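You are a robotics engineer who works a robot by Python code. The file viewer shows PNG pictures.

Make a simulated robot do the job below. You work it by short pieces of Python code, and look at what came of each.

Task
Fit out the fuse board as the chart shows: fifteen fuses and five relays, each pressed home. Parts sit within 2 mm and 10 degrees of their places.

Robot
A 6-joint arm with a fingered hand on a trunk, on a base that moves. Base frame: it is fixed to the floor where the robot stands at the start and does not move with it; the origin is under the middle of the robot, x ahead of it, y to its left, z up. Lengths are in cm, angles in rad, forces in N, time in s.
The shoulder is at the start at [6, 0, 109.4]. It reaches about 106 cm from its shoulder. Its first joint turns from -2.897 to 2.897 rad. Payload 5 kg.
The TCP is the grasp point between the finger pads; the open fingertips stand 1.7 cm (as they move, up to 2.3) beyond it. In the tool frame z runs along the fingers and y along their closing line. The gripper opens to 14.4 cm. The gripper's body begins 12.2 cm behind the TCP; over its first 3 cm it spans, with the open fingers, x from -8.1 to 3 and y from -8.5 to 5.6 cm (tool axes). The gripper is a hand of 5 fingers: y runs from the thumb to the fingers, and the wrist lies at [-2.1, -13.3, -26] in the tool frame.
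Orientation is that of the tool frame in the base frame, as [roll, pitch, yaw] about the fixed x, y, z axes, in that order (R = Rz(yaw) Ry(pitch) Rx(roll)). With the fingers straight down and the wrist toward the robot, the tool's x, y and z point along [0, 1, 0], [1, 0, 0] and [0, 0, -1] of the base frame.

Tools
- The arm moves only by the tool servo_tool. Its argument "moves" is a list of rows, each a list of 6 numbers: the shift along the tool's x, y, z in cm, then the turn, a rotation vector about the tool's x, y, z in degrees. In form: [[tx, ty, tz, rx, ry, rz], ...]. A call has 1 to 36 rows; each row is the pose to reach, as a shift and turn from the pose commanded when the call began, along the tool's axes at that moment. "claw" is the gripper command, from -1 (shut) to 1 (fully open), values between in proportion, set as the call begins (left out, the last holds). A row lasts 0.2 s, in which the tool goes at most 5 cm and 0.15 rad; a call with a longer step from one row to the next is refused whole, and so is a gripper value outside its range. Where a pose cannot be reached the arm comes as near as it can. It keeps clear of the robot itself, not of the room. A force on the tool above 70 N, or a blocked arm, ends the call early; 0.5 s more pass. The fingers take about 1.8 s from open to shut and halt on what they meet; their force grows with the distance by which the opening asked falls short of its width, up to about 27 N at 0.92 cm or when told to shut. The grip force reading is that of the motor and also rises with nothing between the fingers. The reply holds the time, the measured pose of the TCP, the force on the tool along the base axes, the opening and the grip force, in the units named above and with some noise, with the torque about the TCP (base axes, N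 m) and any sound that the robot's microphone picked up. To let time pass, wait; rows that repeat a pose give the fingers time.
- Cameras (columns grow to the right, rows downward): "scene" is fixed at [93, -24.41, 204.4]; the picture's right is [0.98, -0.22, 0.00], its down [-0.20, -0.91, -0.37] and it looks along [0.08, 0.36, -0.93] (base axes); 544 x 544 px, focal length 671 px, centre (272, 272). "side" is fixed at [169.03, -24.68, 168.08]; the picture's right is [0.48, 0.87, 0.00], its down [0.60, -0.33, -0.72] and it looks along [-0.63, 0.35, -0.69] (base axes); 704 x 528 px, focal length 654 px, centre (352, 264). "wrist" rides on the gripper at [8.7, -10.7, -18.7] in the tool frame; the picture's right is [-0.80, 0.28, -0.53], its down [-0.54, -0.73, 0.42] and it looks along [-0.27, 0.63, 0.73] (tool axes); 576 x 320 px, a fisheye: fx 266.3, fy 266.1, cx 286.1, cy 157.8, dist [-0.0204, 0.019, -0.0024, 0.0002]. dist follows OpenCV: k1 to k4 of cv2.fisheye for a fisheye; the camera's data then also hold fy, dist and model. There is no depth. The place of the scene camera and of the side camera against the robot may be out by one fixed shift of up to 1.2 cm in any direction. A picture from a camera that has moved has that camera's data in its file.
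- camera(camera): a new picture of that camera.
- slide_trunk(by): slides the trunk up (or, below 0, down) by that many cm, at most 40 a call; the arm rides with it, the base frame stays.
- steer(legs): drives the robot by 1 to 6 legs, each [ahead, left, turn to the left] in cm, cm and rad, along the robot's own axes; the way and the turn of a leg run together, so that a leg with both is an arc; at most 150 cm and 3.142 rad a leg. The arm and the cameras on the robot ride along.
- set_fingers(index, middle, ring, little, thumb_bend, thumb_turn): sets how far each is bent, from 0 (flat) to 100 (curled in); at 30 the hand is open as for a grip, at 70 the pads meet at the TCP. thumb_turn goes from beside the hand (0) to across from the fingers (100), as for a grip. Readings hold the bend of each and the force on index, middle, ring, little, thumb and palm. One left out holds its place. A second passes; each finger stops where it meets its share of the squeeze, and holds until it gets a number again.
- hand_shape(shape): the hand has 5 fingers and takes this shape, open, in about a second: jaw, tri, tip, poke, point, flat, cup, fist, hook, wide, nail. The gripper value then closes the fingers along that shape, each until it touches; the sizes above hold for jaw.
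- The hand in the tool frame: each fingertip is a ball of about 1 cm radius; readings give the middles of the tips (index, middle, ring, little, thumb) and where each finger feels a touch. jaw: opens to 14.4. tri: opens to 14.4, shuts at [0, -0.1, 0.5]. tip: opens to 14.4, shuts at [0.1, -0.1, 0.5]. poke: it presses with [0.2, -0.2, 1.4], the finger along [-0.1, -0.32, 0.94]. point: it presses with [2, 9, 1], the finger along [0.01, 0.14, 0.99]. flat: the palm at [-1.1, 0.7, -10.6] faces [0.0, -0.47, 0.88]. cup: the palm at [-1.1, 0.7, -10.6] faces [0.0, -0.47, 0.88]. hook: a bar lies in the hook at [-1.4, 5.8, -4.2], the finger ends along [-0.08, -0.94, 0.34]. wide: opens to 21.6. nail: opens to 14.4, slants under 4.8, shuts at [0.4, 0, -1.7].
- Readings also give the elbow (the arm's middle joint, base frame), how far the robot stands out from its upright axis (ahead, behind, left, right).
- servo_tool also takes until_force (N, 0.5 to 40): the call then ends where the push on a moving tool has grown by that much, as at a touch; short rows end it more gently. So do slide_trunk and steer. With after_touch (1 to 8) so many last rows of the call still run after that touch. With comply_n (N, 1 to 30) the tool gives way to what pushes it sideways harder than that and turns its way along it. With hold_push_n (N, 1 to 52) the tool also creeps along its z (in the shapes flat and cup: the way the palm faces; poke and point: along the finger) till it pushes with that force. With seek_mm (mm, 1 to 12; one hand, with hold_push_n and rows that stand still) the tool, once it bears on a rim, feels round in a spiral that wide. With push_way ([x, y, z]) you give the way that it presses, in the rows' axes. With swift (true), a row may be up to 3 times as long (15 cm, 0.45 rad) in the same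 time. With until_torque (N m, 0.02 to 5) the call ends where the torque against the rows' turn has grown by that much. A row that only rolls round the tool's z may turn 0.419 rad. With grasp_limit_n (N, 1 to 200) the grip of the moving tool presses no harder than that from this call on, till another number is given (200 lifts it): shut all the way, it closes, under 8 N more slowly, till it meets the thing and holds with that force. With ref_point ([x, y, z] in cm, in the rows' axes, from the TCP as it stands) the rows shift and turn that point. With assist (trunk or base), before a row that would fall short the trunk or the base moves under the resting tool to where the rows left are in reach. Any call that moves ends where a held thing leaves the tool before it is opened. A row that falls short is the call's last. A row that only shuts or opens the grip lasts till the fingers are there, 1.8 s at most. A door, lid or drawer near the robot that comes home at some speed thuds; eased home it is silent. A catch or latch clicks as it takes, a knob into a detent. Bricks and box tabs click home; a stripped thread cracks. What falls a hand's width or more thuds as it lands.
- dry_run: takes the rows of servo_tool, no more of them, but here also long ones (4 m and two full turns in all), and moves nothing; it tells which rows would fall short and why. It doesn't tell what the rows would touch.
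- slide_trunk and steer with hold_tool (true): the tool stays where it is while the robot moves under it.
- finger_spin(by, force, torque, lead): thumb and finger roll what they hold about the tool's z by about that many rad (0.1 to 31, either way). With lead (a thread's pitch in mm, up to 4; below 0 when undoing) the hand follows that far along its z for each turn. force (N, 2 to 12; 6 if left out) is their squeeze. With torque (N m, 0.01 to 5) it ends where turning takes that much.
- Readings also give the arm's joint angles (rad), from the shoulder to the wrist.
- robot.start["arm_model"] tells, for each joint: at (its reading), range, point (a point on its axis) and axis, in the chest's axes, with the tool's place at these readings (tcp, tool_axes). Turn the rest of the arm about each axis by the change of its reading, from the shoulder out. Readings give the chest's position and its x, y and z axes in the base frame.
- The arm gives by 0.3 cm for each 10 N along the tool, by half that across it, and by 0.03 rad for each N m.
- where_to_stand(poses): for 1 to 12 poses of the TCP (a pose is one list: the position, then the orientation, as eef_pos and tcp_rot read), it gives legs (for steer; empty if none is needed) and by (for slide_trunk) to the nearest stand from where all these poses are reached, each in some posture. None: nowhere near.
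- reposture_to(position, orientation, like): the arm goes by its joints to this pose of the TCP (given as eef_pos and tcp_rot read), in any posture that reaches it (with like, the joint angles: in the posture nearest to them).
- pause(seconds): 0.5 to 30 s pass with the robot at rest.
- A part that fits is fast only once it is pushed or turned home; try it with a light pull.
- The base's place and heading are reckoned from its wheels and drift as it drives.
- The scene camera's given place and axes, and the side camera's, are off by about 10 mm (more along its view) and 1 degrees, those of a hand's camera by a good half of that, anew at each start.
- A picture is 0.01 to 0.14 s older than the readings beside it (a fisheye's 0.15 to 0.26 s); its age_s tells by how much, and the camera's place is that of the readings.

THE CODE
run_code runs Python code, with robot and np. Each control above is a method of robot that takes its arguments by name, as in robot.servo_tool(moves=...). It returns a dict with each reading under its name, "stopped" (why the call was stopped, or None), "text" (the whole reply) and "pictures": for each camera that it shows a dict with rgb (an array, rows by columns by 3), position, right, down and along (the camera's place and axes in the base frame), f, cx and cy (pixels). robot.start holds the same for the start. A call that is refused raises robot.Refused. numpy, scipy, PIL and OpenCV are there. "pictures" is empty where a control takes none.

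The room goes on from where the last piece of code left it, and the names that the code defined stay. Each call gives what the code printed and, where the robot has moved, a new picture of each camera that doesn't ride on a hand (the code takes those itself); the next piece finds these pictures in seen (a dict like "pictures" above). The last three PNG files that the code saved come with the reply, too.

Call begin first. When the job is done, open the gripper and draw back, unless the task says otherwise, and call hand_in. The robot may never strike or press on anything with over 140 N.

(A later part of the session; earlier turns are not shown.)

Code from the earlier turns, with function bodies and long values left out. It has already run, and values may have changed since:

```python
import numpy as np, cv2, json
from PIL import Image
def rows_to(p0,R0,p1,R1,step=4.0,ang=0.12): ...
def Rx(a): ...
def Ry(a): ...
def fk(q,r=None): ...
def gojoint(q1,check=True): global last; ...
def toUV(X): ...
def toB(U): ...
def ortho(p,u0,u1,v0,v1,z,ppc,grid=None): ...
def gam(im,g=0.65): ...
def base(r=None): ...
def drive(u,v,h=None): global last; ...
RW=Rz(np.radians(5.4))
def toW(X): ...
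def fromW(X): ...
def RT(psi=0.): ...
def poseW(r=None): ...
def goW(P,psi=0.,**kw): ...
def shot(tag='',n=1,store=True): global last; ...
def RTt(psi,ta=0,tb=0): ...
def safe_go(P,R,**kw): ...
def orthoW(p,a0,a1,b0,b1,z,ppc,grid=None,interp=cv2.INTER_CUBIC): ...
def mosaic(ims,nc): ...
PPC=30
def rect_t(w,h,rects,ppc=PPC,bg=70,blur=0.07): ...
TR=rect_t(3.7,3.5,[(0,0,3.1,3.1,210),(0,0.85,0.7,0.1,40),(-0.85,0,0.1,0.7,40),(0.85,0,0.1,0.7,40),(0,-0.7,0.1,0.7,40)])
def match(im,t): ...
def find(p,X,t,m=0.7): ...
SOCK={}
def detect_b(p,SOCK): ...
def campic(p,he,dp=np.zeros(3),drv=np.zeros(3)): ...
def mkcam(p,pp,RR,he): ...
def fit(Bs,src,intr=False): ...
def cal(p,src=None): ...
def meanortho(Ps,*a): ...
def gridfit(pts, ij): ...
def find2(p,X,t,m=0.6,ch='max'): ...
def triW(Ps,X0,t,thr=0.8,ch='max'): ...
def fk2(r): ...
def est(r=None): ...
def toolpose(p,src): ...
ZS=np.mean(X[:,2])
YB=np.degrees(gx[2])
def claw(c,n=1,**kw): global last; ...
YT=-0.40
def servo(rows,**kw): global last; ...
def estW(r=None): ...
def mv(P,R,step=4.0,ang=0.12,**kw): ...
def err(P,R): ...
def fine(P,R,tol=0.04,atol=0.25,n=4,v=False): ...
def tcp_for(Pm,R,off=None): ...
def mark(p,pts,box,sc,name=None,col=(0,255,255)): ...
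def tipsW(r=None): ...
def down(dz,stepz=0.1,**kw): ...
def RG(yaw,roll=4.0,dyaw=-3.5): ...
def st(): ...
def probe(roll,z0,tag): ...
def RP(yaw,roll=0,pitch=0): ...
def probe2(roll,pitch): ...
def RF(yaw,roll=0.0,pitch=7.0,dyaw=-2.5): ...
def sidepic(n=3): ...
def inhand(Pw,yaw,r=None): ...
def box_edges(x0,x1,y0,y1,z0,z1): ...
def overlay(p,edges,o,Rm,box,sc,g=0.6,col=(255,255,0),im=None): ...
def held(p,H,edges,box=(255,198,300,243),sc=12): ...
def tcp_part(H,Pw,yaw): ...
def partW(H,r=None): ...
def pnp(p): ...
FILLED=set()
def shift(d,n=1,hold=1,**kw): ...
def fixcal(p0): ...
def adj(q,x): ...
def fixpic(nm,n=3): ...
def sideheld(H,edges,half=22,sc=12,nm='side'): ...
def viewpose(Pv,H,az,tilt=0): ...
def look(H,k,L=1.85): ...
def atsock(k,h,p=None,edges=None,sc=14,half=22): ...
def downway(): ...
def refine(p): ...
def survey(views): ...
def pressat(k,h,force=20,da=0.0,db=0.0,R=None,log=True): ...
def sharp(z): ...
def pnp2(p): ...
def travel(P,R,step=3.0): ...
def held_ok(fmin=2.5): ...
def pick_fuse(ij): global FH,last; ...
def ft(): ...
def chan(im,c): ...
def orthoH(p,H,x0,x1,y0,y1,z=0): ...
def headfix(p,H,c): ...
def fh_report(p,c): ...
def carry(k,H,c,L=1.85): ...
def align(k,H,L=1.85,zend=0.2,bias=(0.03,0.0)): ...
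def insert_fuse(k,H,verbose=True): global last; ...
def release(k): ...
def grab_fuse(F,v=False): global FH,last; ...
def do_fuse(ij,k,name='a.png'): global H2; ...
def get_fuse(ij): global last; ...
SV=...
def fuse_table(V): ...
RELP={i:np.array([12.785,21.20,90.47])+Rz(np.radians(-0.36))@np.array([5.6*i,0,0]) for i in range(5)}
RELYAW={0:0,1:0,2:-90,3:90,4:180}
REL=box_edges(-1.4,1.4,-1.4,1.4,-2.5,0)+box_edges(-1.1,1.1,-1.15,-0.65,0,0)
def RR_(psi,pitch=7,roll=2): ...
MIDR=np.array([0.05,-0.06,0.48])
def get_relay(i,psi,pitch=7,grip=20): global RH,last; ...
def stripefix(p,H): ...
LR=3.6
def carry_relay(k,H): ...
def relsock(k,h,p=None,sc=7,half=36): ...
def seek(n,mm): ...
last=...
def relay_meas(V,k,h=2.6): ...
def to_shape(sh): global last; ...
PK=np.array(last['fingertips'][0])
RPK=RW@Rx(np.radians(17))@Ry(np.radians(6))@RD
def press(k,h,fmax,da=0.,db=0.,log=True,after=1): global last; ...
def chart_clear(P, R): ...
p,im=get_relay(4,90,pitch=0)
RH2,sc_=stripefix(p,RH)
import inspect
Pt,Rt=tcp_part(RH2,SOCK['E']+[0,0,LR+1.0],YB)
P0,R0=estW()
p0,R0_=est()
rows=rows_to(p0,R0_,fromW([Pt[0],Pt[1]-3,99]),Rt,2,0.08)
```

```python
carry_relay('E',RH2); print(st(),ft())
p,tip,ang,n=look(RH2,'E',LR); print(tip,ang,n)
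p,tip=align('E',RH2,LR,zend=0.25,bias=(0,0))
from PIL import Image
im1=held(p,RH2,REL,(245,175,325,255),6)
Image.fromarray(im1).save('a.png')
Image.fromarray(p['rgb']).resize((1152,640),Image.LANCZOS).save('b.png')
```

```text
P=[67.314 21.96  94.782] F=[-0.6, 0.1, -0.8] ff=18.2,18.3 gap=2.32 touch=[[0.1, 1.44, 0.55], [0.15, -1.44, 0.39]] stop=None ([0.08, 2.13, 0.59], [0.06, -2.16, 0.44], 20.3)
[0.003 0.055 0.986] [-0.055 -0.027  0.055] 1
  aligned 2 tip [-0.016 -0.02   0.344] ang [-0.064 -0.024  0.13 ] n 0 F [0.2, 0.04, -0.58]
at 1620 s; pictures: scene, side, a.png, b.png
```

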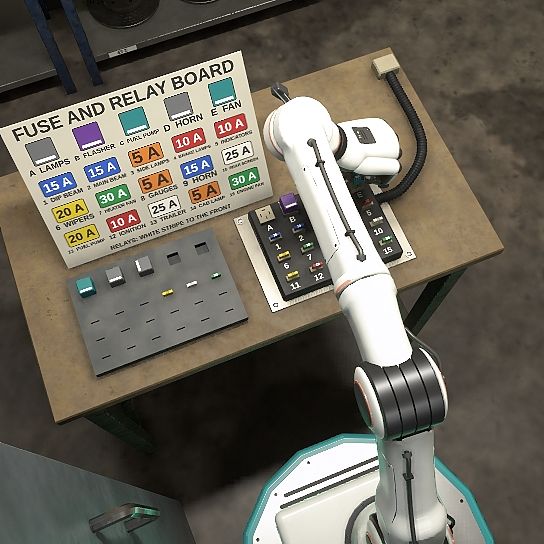

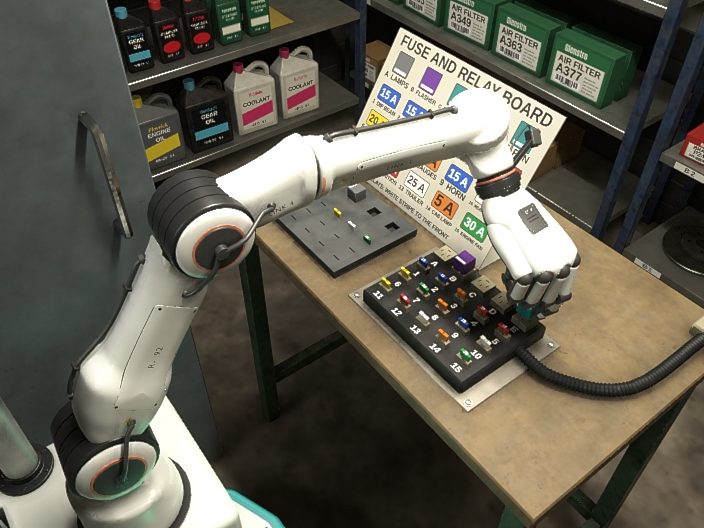

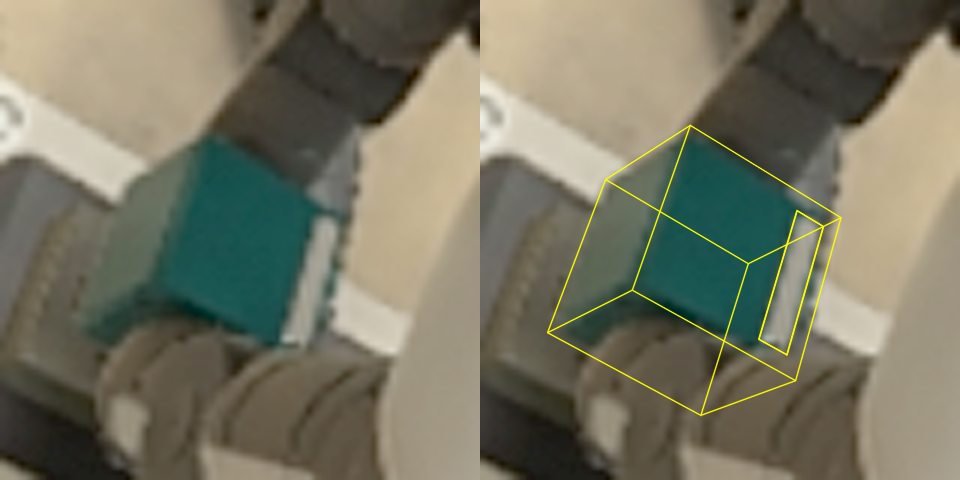

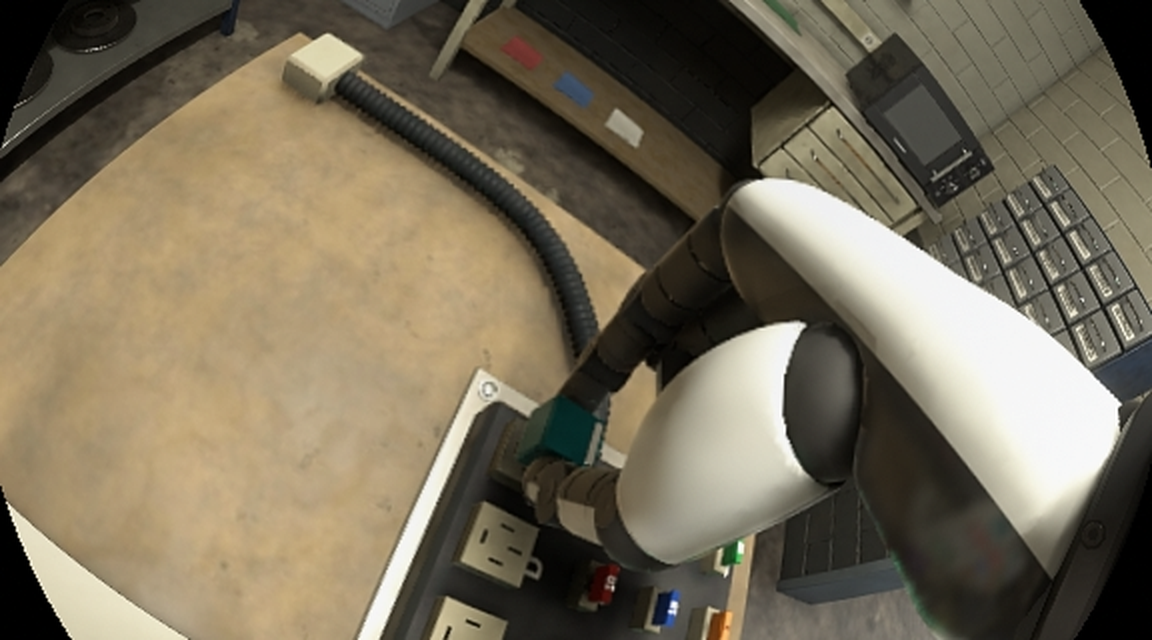

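```python
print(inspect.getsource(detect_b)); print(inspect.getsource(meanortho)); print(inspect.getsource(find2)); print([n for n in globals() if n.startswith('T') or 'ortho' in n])
p=cal(shot('x',3,False))
a0,a1,b0,b1=55,70.5,18.5,25.5
im=meanortho([p],a0,a1,b0,b1,ZS,60); im2=meanortho(SV,a0,a1,b0,b1,ZS,60)
import cv2
def mark(im):
    im=np.ascontiguousarray(im).astype(np.uint8).copy()
    for k in 'CDE':
        u=int((SOCK[k][0]-a0)*60); v=int((b1-SOCK[k][1])*60); cv2.drawMarker(im,(u,v),(255,0,0),cv2.MARKER_CROSS,200,1)
    return im
Image.fromarray(np.vstack([mark(im),mark(im2)])).save('a.png')
```

```text
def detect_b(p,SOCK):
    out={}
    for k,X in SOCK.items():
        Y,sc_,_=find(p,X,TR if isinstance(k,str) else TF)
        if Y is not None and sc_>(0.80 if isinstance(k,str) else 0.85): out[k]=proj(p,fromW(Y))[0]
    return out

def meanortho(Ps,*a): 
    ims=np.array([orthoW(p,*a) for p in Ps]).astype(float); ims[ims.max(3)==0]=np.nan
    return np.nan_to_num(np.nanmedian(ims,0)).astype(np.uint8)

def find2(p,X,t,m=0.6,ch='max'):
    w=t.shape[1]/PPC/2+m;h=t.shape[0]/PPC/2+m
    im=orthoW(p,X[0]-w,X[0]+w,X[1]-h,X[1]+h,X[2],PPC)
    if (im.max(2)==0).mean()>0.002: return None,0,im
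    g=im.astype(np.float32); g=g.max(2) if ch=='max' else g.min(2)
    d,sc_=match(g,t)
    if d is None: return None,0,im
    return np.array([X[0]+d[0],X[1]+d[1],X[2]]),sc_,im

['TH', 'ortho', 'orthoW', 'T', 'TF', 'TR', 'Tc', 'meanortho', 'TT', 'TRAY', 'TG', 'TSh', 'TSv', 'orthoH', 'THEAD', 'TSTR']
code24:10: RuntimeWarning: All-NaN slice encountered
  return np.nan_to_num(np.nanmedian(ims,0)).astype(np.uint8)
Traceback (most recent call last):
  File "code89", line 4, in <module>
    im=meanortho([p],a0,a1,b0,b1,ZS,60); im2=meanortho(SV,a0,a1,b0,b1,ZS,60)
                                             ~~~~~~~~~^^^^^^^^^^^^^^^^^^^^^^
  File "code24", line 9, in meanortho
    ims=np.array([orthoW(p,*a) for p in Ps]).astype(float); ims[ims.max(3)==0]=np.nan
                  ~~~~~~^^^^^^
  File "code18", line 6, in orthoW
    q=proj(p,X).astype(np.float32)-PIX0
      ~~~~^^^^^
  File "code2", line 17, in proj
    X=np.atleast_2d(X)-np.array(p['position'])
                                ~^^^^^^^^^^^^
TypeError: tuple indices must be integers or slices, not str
at 1621 s; pictures: scene, side
```

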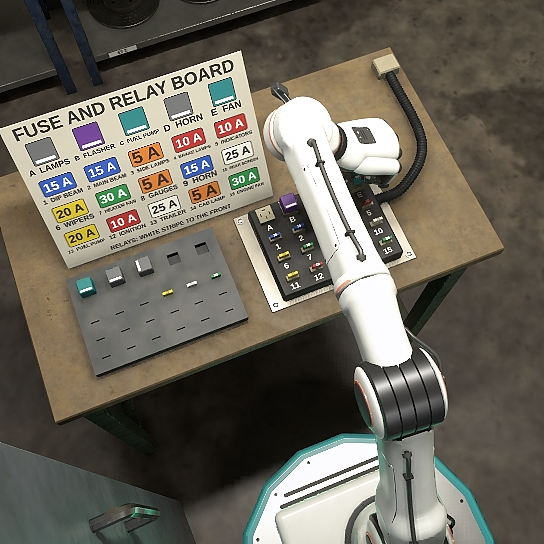

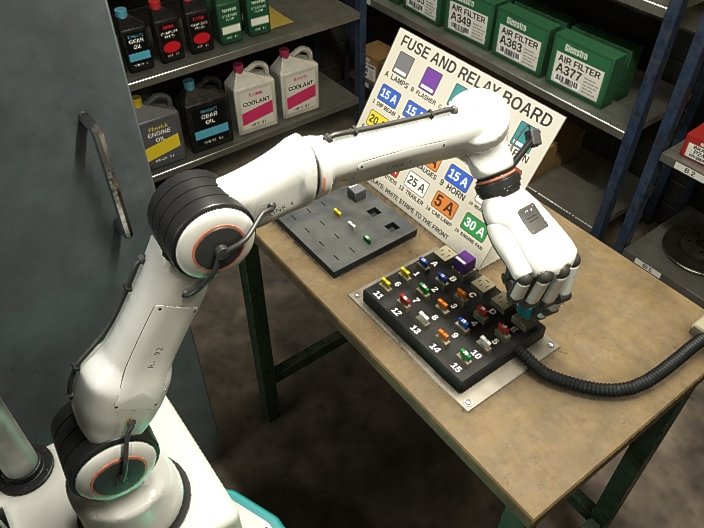

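```python
import cv2
print(TR.shape,PPC,SV[:3])
for k in 'CD':
    Y,sc_,_=find(p,SOCK[k],TR); print(k,None if Y is None else Y-SOCK[k],sc_)
def mark(im):
    im=np.ascontiguousarray(im).astype(np.uint8).copy()
    for k in 'CDE':
        u=int((SOCK[k][0]-a0)*60); v=int((b1-SOCK[k][1])*60); cv2.drawMarker(im,(u,v),(255,0,0),cv2.MARKER_CROSS,200,1)
    return im
im=orthoW(p,a0,a1,b0,b1,ZS,60)
t=cv2.resize(cv2.normalize(TR.astype(np.float32),None,0,255,cv2.NORM_MINMAX),None,fx=60/PPC,fy=60/PPC)
im2=np.zeros_like(im); u=int((SOCK['D'][0]-a0)*60); v=int((b1-SOCK['D'][1])*60)
h,w=t.shape[:2]; im2[v-h//2:v-h//2+h,u-w//2:u-w//2+w]=t[...,None] if t.ndim==2 else t
Image.fromarray(np.vstack([mark(im),mark(im2)])).save('a.png')
```

```text
(105, 111) 30 [([56, 18, 98], (0, 0, 0)), ([62, 20, 98], (0, 12, 0)), ([68, 18, 98], (0, 0, 0))]
C None 0
D [-0.06  -0.023  0.   ] 0.7904721
at 1621 s; pictures: a.png
```

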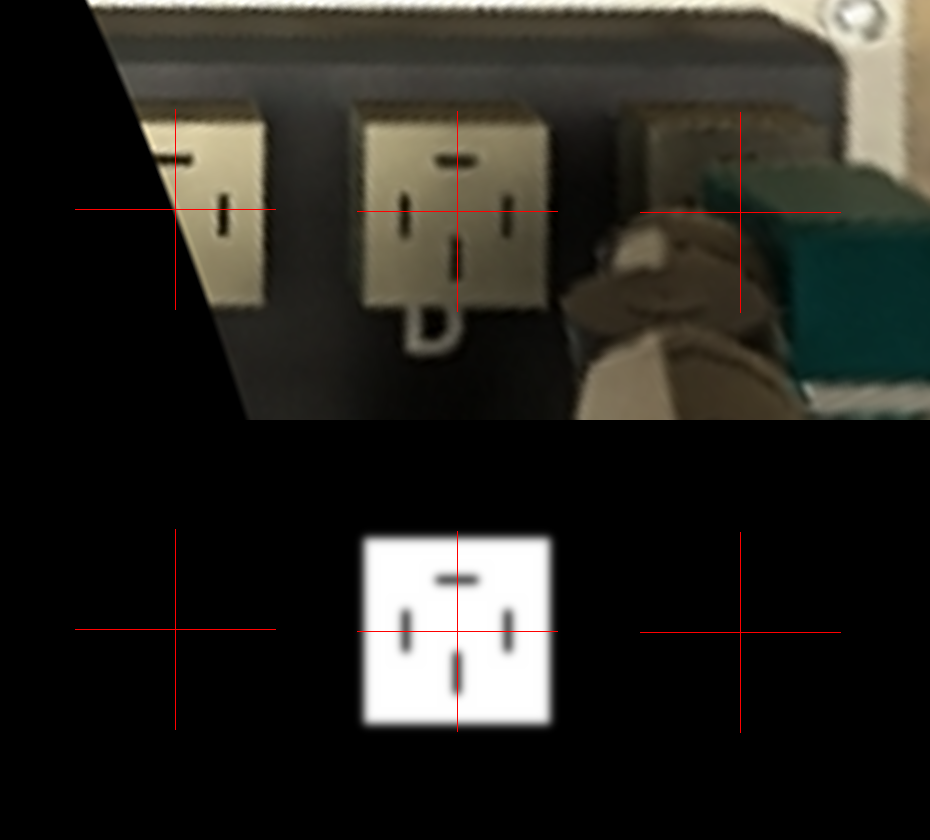

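```python
shift([0,-0.03,0],1)
down(1.2,0.05,until_force=3); last=robot.pause(seconds=0.5); print(st(),ft())
p,tip,ang,n=look(RH2,'E',LR); print(tip,ang,n)
s=seek(12,2); last=robot.pause(seconds=0.5); print(s,st(),ft())
p,tip,ang,n=look(RH2,'E',LR); print(tip,ang,n)
Image.fromarray(held(p,RH2,REL,(245,175,325,255),6)).save('a.png')
Image.fromarray(relsock('E',2.9,p)).save('b.png')
```

```text
P=[67.251 21.842 93.642] F=[-0.62, 0.13, -0.28] ff=18.3,18.1 gap=2.32 touch=[[0.0, 1.39, 0.47], [0.09, -1.41, 0.43]] stop=None ([0.08, 2.13, 0.59], [0.06, -2.16, 0.44], 19.4)
[-0.054 -0.047 -0.124] [-0.003 -0.027  0.024] 0
  seek ['the tool went since the first touch: [-0.04, 0.11, -0.29]'] None
False P=[67.308 22.011 93.293] F=[-0.45, 0.52, 2.38] ff=19.5,19.5 gap=2.38 touch=[[0.04, 1.34, 0.48], [-0.01, -1.48, 0.35]] stop=None ([0.16, 2.06, 0.48], [-0.01, -2.26, 0.38], 19.8)
[-0.005  0.035 -0.599] [-1.234 -0.522 -0.24 ] 0
at 1643 s; pictures: scene, side, a.png, b.png
```

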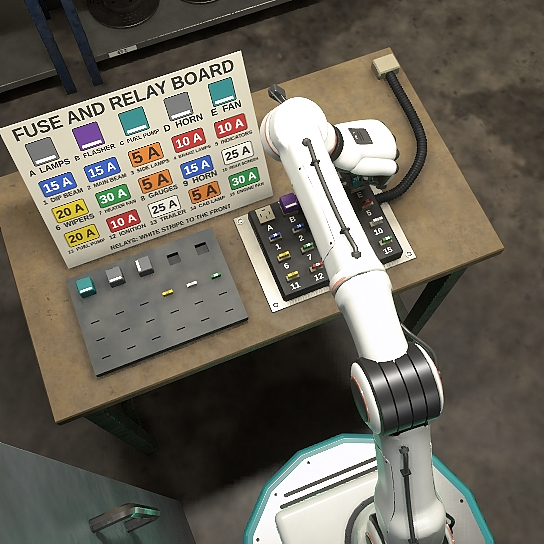

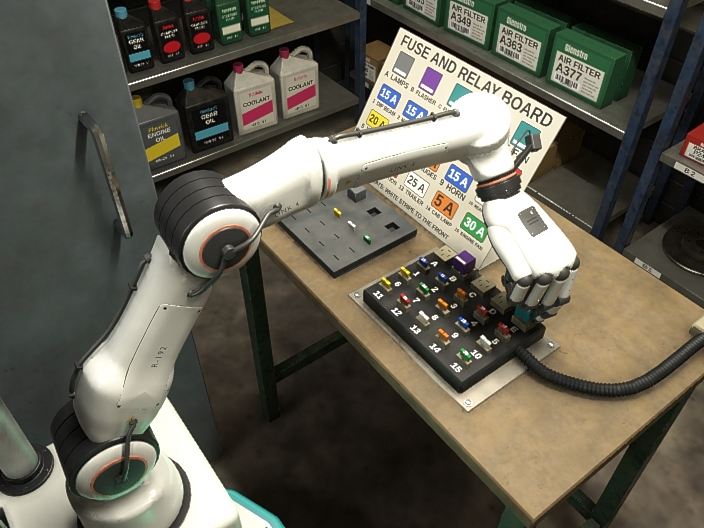

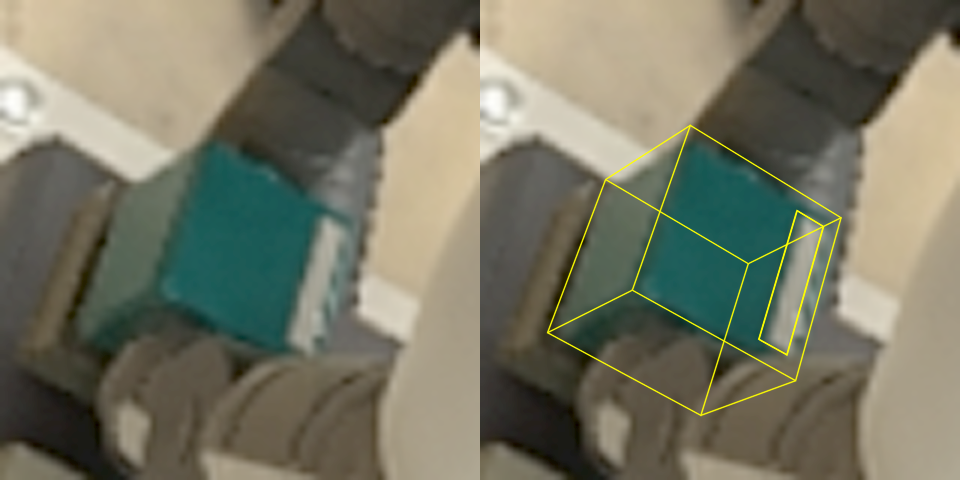

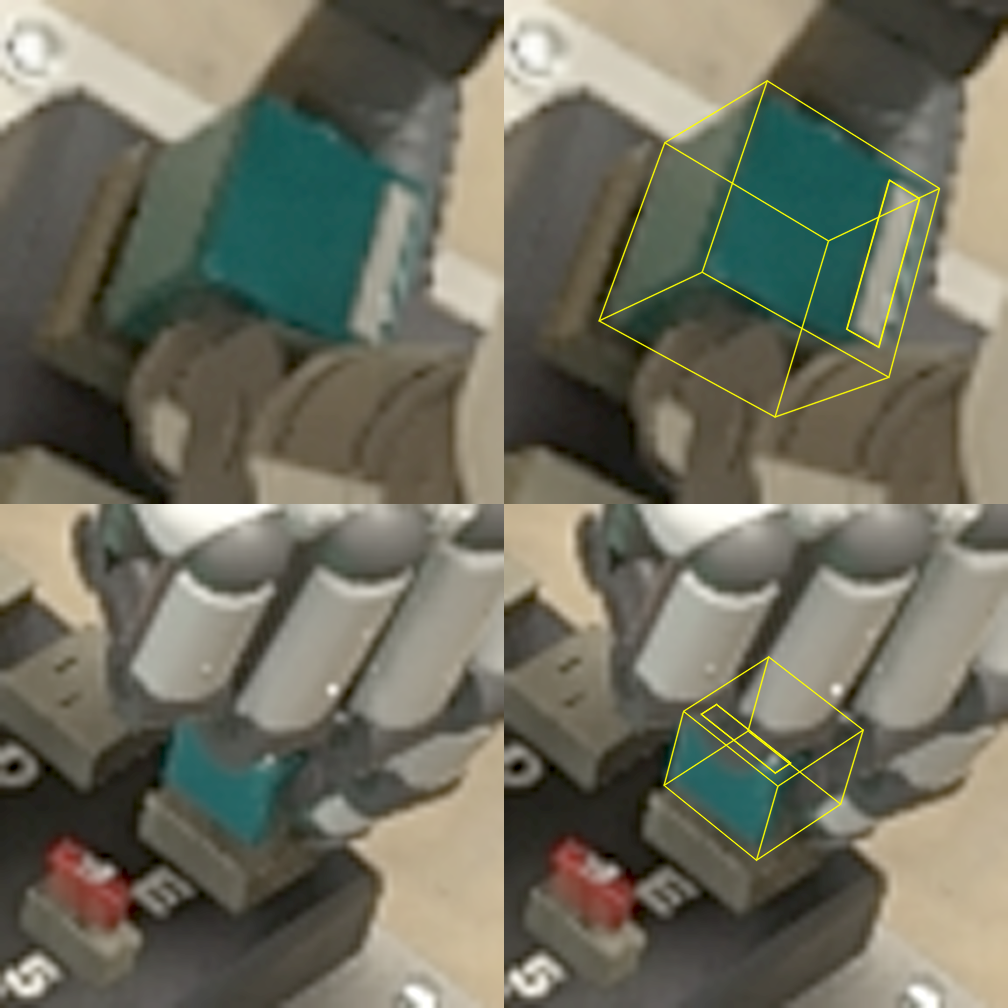

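```python
down(-0.08,0.04)
servo([[0]*6]*4,claw=-0.4,grasp_limit_n=200); print(st())
down(-4.5,0.4); FILLED.add('E')
p=cal(shot('x',2,False)); im1=relsock('E',2.95,p)
Image.fromarray(im1).save('a.png')
mv([64,15,100],RR_(0,0),step=2,ang=0.08)
to_shape('poke'); print(st()); print((RW.T@RPK).round(3),PK)
```

```text
P=[67.275 21.955 93.207] F=[-0.36, 0.18, 0.46] ff=0.1,0.0 gap=4.26 touch=None stop=None
P=[63.955 15.017 99.988] F=[0.07, -0.39, 0.03] ff=0.1,0.1 gap=0.0 touch=None stop=None
[[-0.995 -0.    -0.105]
 [-0.031  0.956  0.291]
 [ 0.1    0.292 -0.951]] [0.29 0.   0.35]
at 1656 s; pictures: scene, side, a.png
```

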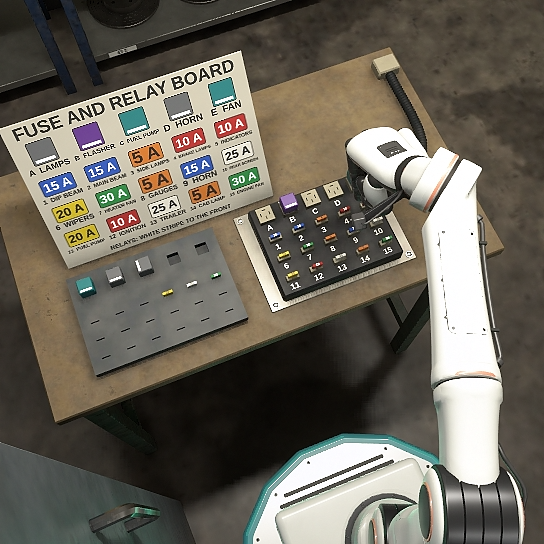

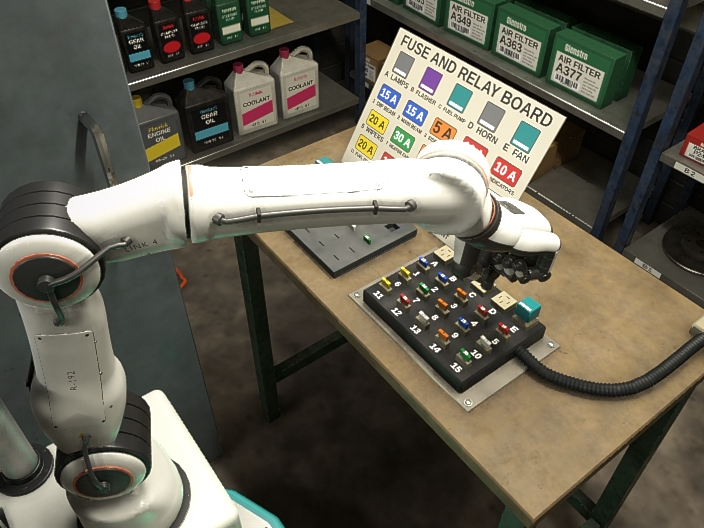

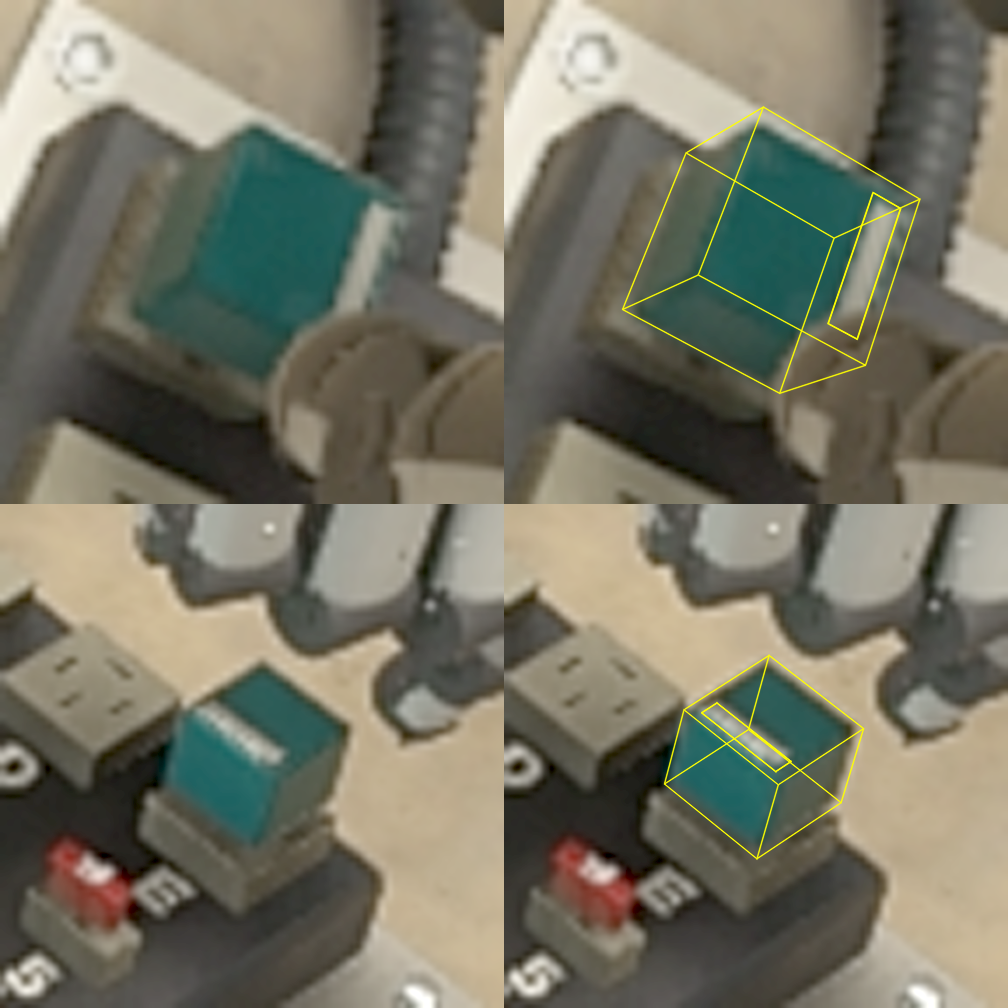

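```python
s=press('E',2.95,40,db=0.4); print(s)
Image.fromarray(relsock('E',2.5)).save('a.png')
```

```text
E centre [-0.282  0.71   4.058] F [0.24, -0.24, 0.77] touch [-0.163  0.756  3.081]
  E centre [-0.223  0.65   3.958] F [0.51, 2.23, 3.98] touch [0.351 1.117 3.028]
  E centre [-0.327  0.481  3.915] F [0.38, 0.87, 7.35] touch [0.159 0.892 2.998]
  E centre [-0.034  0.593  3.852] F [0.0, 3.09, 9.83] touch [0.171 0.962 3.007]
  E centre [-0.09   0.73   3.806] F [0.09, -0.36, 14.06] touch [0.096 1.264 2.846]
  E centre [-0.092  0.421  3.643] F [0.3, 2.0, 16.86] touch [0.185 0.966 2.794]
   SOUND ['heard: snap']
  E centre [-0.086  0.357  3.396] F [-0.38, 1.84, 16.6] touch [0.253 1.036 2.613]
  E centre [-0.05   0.404  3.271] F [-0.38, 0.97, 20.17] touch [0.219 1.059 2.574]
  E centre [-0.192  0.516  3.467] F [-0.32, -0.4, 23.89] touch [0.226 1.183 2.547]
  E centre [-0.136  0.535  3.313] F [-1.55, -3.32, 28.97] touch [0.349 1.243 2.601]
True
at 1683 s; pictures: scene, side, a.png
```

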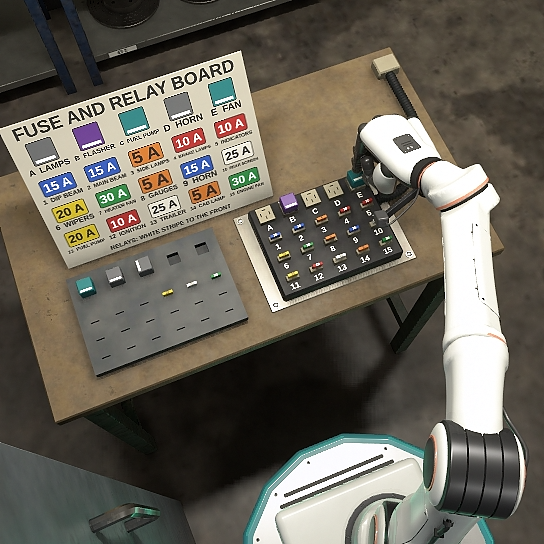

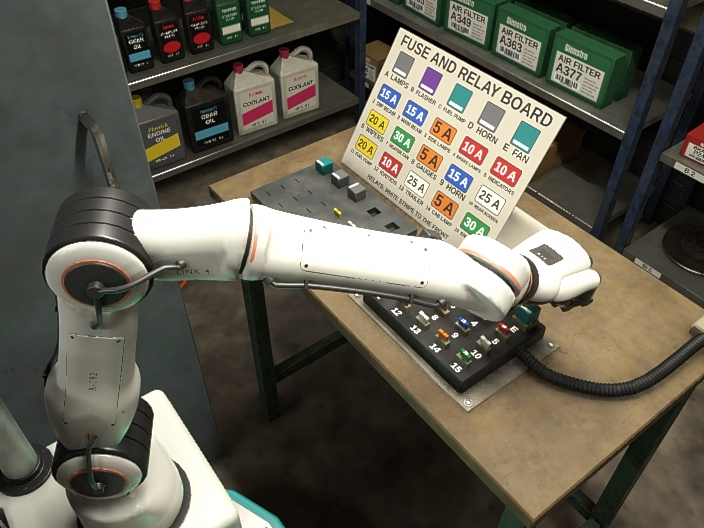

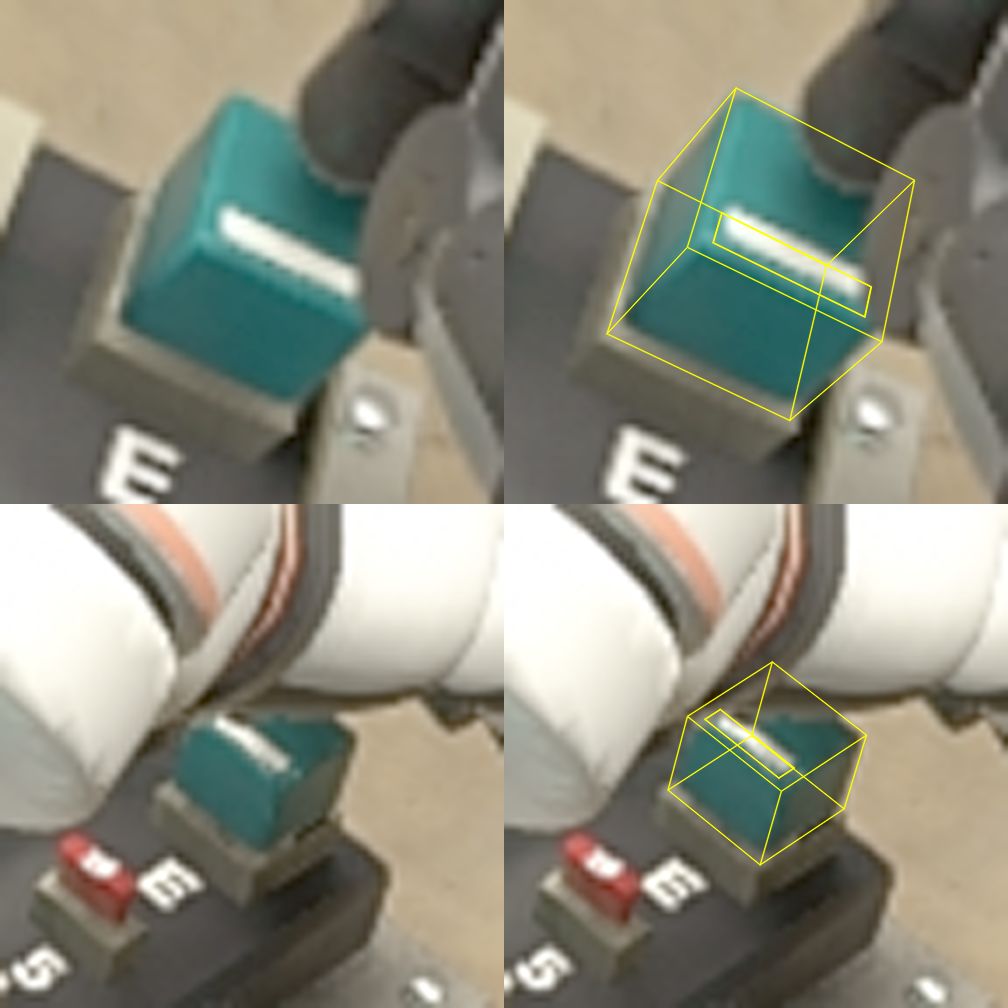

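```python
Pt=tcp_for(SOCK['B']+[0,0.3,2.5+1.15+2.6],RPK,PK); print(Pt,chart_clear(Pt-[0,0,2.6],RPK))
P0,_=estW(); mv([P0[0],P0[1],97.5],RPK); mv([Pt[0],Pt[1],97.5],RPK,step=2); mv(Pt,RPK,step=1); last=robot.pause(seconds=0.5)
im1=relsock('B',2.5)
s=press('B',2.6,28,db=0.3); print(s)
im2=relsock('B',2.5)
Image.fromarray(np.vstack([im1[:504],im2[:504]])).save('a.png')
```

```text
[53.547 22.237 97.184] 3.3264494837940624
  B centre [-0.202  0.413  3.577] F [0.07, 0.43, -0.26] touch None
  B centre [-0.143  0.424  3.546] F [-0.74, 0.61, 2.7] touch [-0.132  1.071  2.753]
  B centre [-0.055  0.573  3.567] F [0.29, 0.46, 6.27] touch [-0.13   1.325  2.63 ]
  B centre [-0.082  0.709  3.581] F [-1.74, 1.25, 10.08] touch [-0.131  1.408  2.625]
  B centre [-0.114  0.69   3.423] F [-2.08, 4.13, 12.91] touch [-0.172  1.343  2.455]
  B centre [-0.05   0.497  3.37 ] F [-1.72, 4.39, 16.04] touch [-0.013  1.266  2.376]
  B centre [-0.039  0.537  3.36 ] F [-2.22, 3.73, 18.47] touch [0.209 1.327 2.468]
  B centre [-0.091  0.559  3.293] F [-3.02, -0.43, 23.19] touch [0.044 1.395 2.503]
  B centre [-0.151  0.529  3.186] F [-3.2, 3.2, 26.16] touch [0.167 1.226 2.469]
  B centre [-0.186  0.612  3.255] F [-3.12, -3.8, 29.88] touch [0.123 1.37  2.39 ]
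False
at 1712 s; pictures: scene, side, a.png
```

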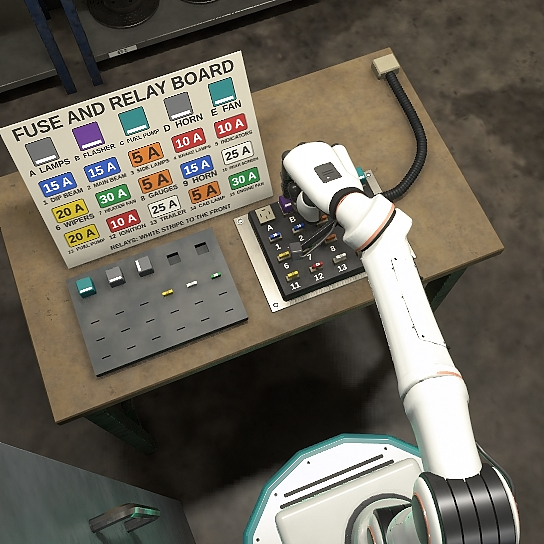

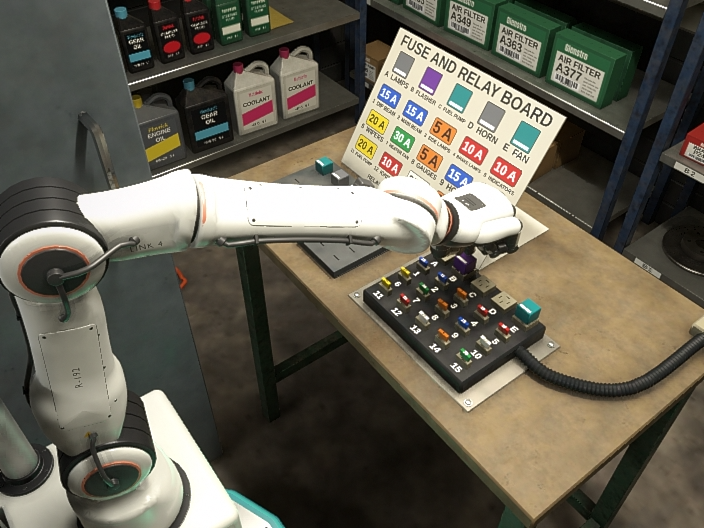

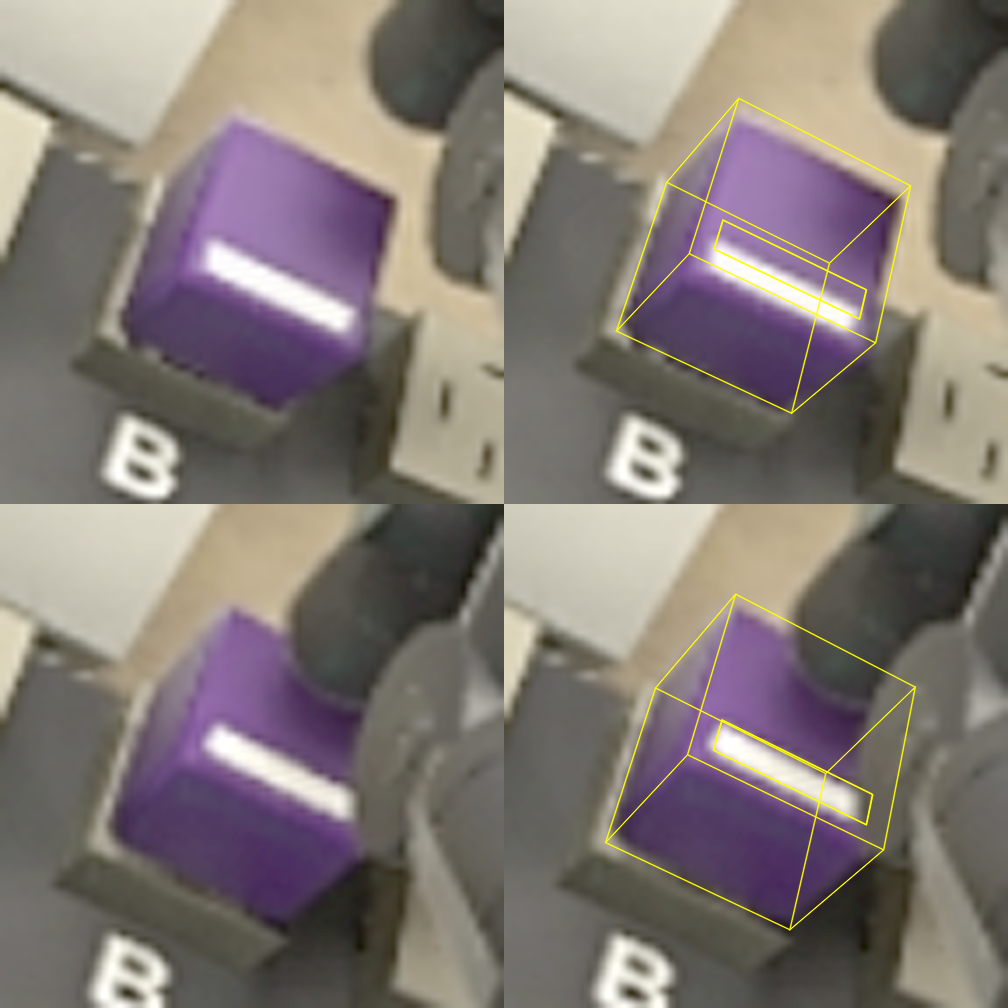

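```python
to_shape('tip'); print(st(), last['shape'])
print(RELP,RELYAW)
R_=RR_(YT,7); print('clear',chart_clear(tcp_for([RELP[1][0],RELP[1][1],89.6],R_,MIDR),R_))
p,im=get_relay(1,0,7)
Image.fromarray(im).save('a.png')
try: RH2,sc_=stripefix(p,RH)
except Exception as e: print(e); RH2=RH
```

```text
P=[53.625 17.15  99.534] F=[0.16, -0.23, 0.25] ff=0.0,0.0 gap=14.4 touch=None stop=None tip
{0: array([12.785, 21.2  , 90.47 ]), 1: array([18.385, 21.165, 90.47 ]), 2: array([23.985, 21.13 , 90.47 ]), 3: array([29.585, 21.094, 90.47 ]), 4: array([35.185, 21.059, 90.47 ])} {0: 0, 1: 0, 2: -90, 3: 90, 4: 180}
clear 1.3305111317883047
  shut P=[18.478 21.273 89.966] F=[0.04, -0.1, 0.24] ff=5.2,5.2 gap=2.44 touch=[[0.14, 1.34, 0.49], [-0.07, -1.5, 0.39]] stop=None ([0.13, 2.08, 0.59], [0.03, -2.39, 0.42], 5.8)
  firm P=[18.48  21.254 89.922] F=[0.19, -0.32, -0.07] ff=18.0,18.1 gap=2.42 touch=[[0.11, 1.4, 0.46], [0.07, -1.39, 0.44]] stop=None ([0.17, 2.02, 0.54], [0.08, -2.29, 0.48], 19.9)
  in hand [ 0.16  -0.073 -0.535]
  lift P=[18.396 21.241 90.606] F=[-0.16, 0.11, -0.41] ff=18.0,18.0 gap=2.42 touch=[[0.15, 1.37, 0.52], [0.13, -1.33, 0.43]] stop=None
  lift P=[18.421 21.25  91.951] F=[-0.26, -0.17, -0.35] ff=18.0,18.0 gap=2.41 touch=[[0.14, 1.41, 0.51], [0.13, -1.41, 0.38]] stop=None ([0.17, 2.02, 0.54], [0.08, -2.29, 0.48], 19.6)
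  stripe score 0.89 turn 1 shift [-0.076  0.03   0.   ]
at 1738 s; pictures: scene, side, a.png
```

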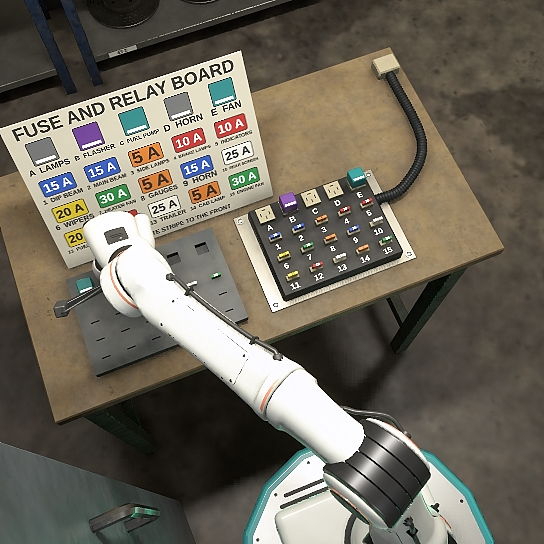

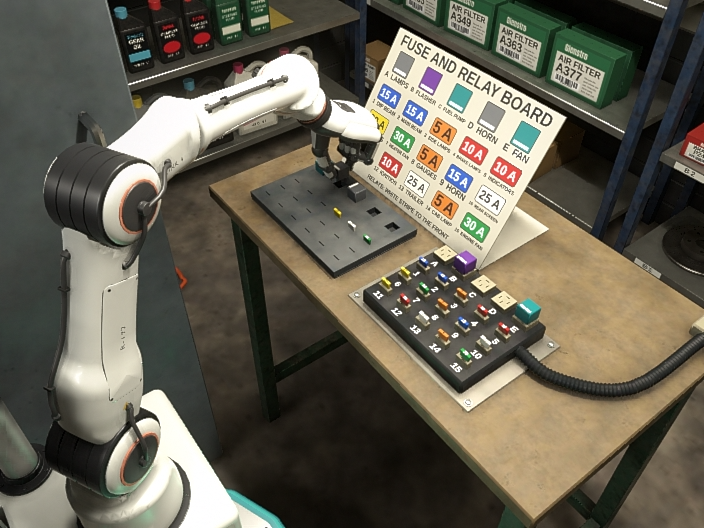

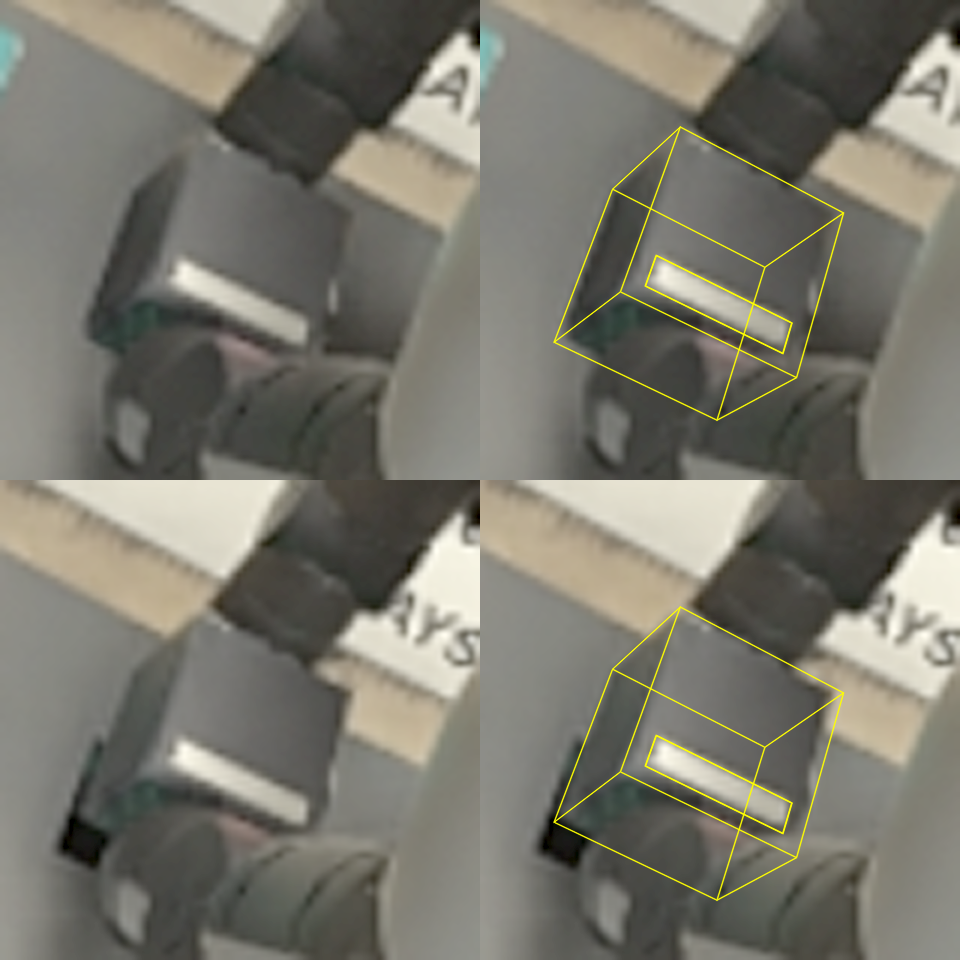

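```python
def put_relay(k,H):
    global last
    carry_relay(k,H); print(st(),ft())
    p,tip=align(k,H,LR,zend=0.25,bias=(0,0))
    down(1.2,0.05,until_force=3); last=robot.pause(seconds=0.5); print(st(),ft())
    p,tip,ang,n=look(H,k,LR); print(tip,ang,n)
    s=seek(12,2); last=robot.pause(seconds=0.5); print(s,st(),ft())
    p,tip,ang,n=look(H,k,LR); print(tip,ang,n)
    Image.fromarray(held(p,H,REL,(245,175,325,255),6)).save('a.png')
    Image.fromarray(relsock(k,2.95,p)).save('b.png')
Hm=((RH[0]+RH2[0])/2,RH[1])
put_relay('A',RH2)
```

```text
P=[48.621 22.153 94.778] F=[-1.1, 0.6, -0.9] ff=18.0,17.9 gap=2.41 touch=[[0.17, 1.42, 0.44], [0.16, -1.39, 0.44]] stop=None ([0.17, 2.02, 0.54], [0.04, -2.13, 0.37], 20.5)
  aligned 3 tip [ 0.001 -0.025  0.252] ang [-0.144 -0.226  0.024] n 4 F [-0.14, 0.08, -0.64]
P=[48.713 22.101 93.439] F=[-0.95, 0.55, -0.1] ff=18.5,17.8 gap=2.41 touch=[[0.11, 1.37, 0.49], [0.08, -1.39, 0.44]] stop=None ([0.17, 2.02, 0.54], [0.11, -2.31, 0.42], 20.1)
[ 0.017  0.036 -0.391] [-0.039 -0.178 -0.006] 5
  seek ['the tool went since the first touch: [0.03, 0.05, -0.31]'] None
False P=[48.793 22.126 93.042] F=[-1.13, 1.01, 4.16] ff=19.6,18.1 gap=2.31 touch=[[0.12, 1.36, 0.43], [-0.02, -1.47, 0.38]] stop=None ([0.17, 2.02, 0.54], [0.01, -2.31, 0.38], 19.8)
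[-0.021  0.064 -0.804] [-0.224  0.917 -0.107] 4
at 1774 s; pictures: scene, side, a.png, b.png
```

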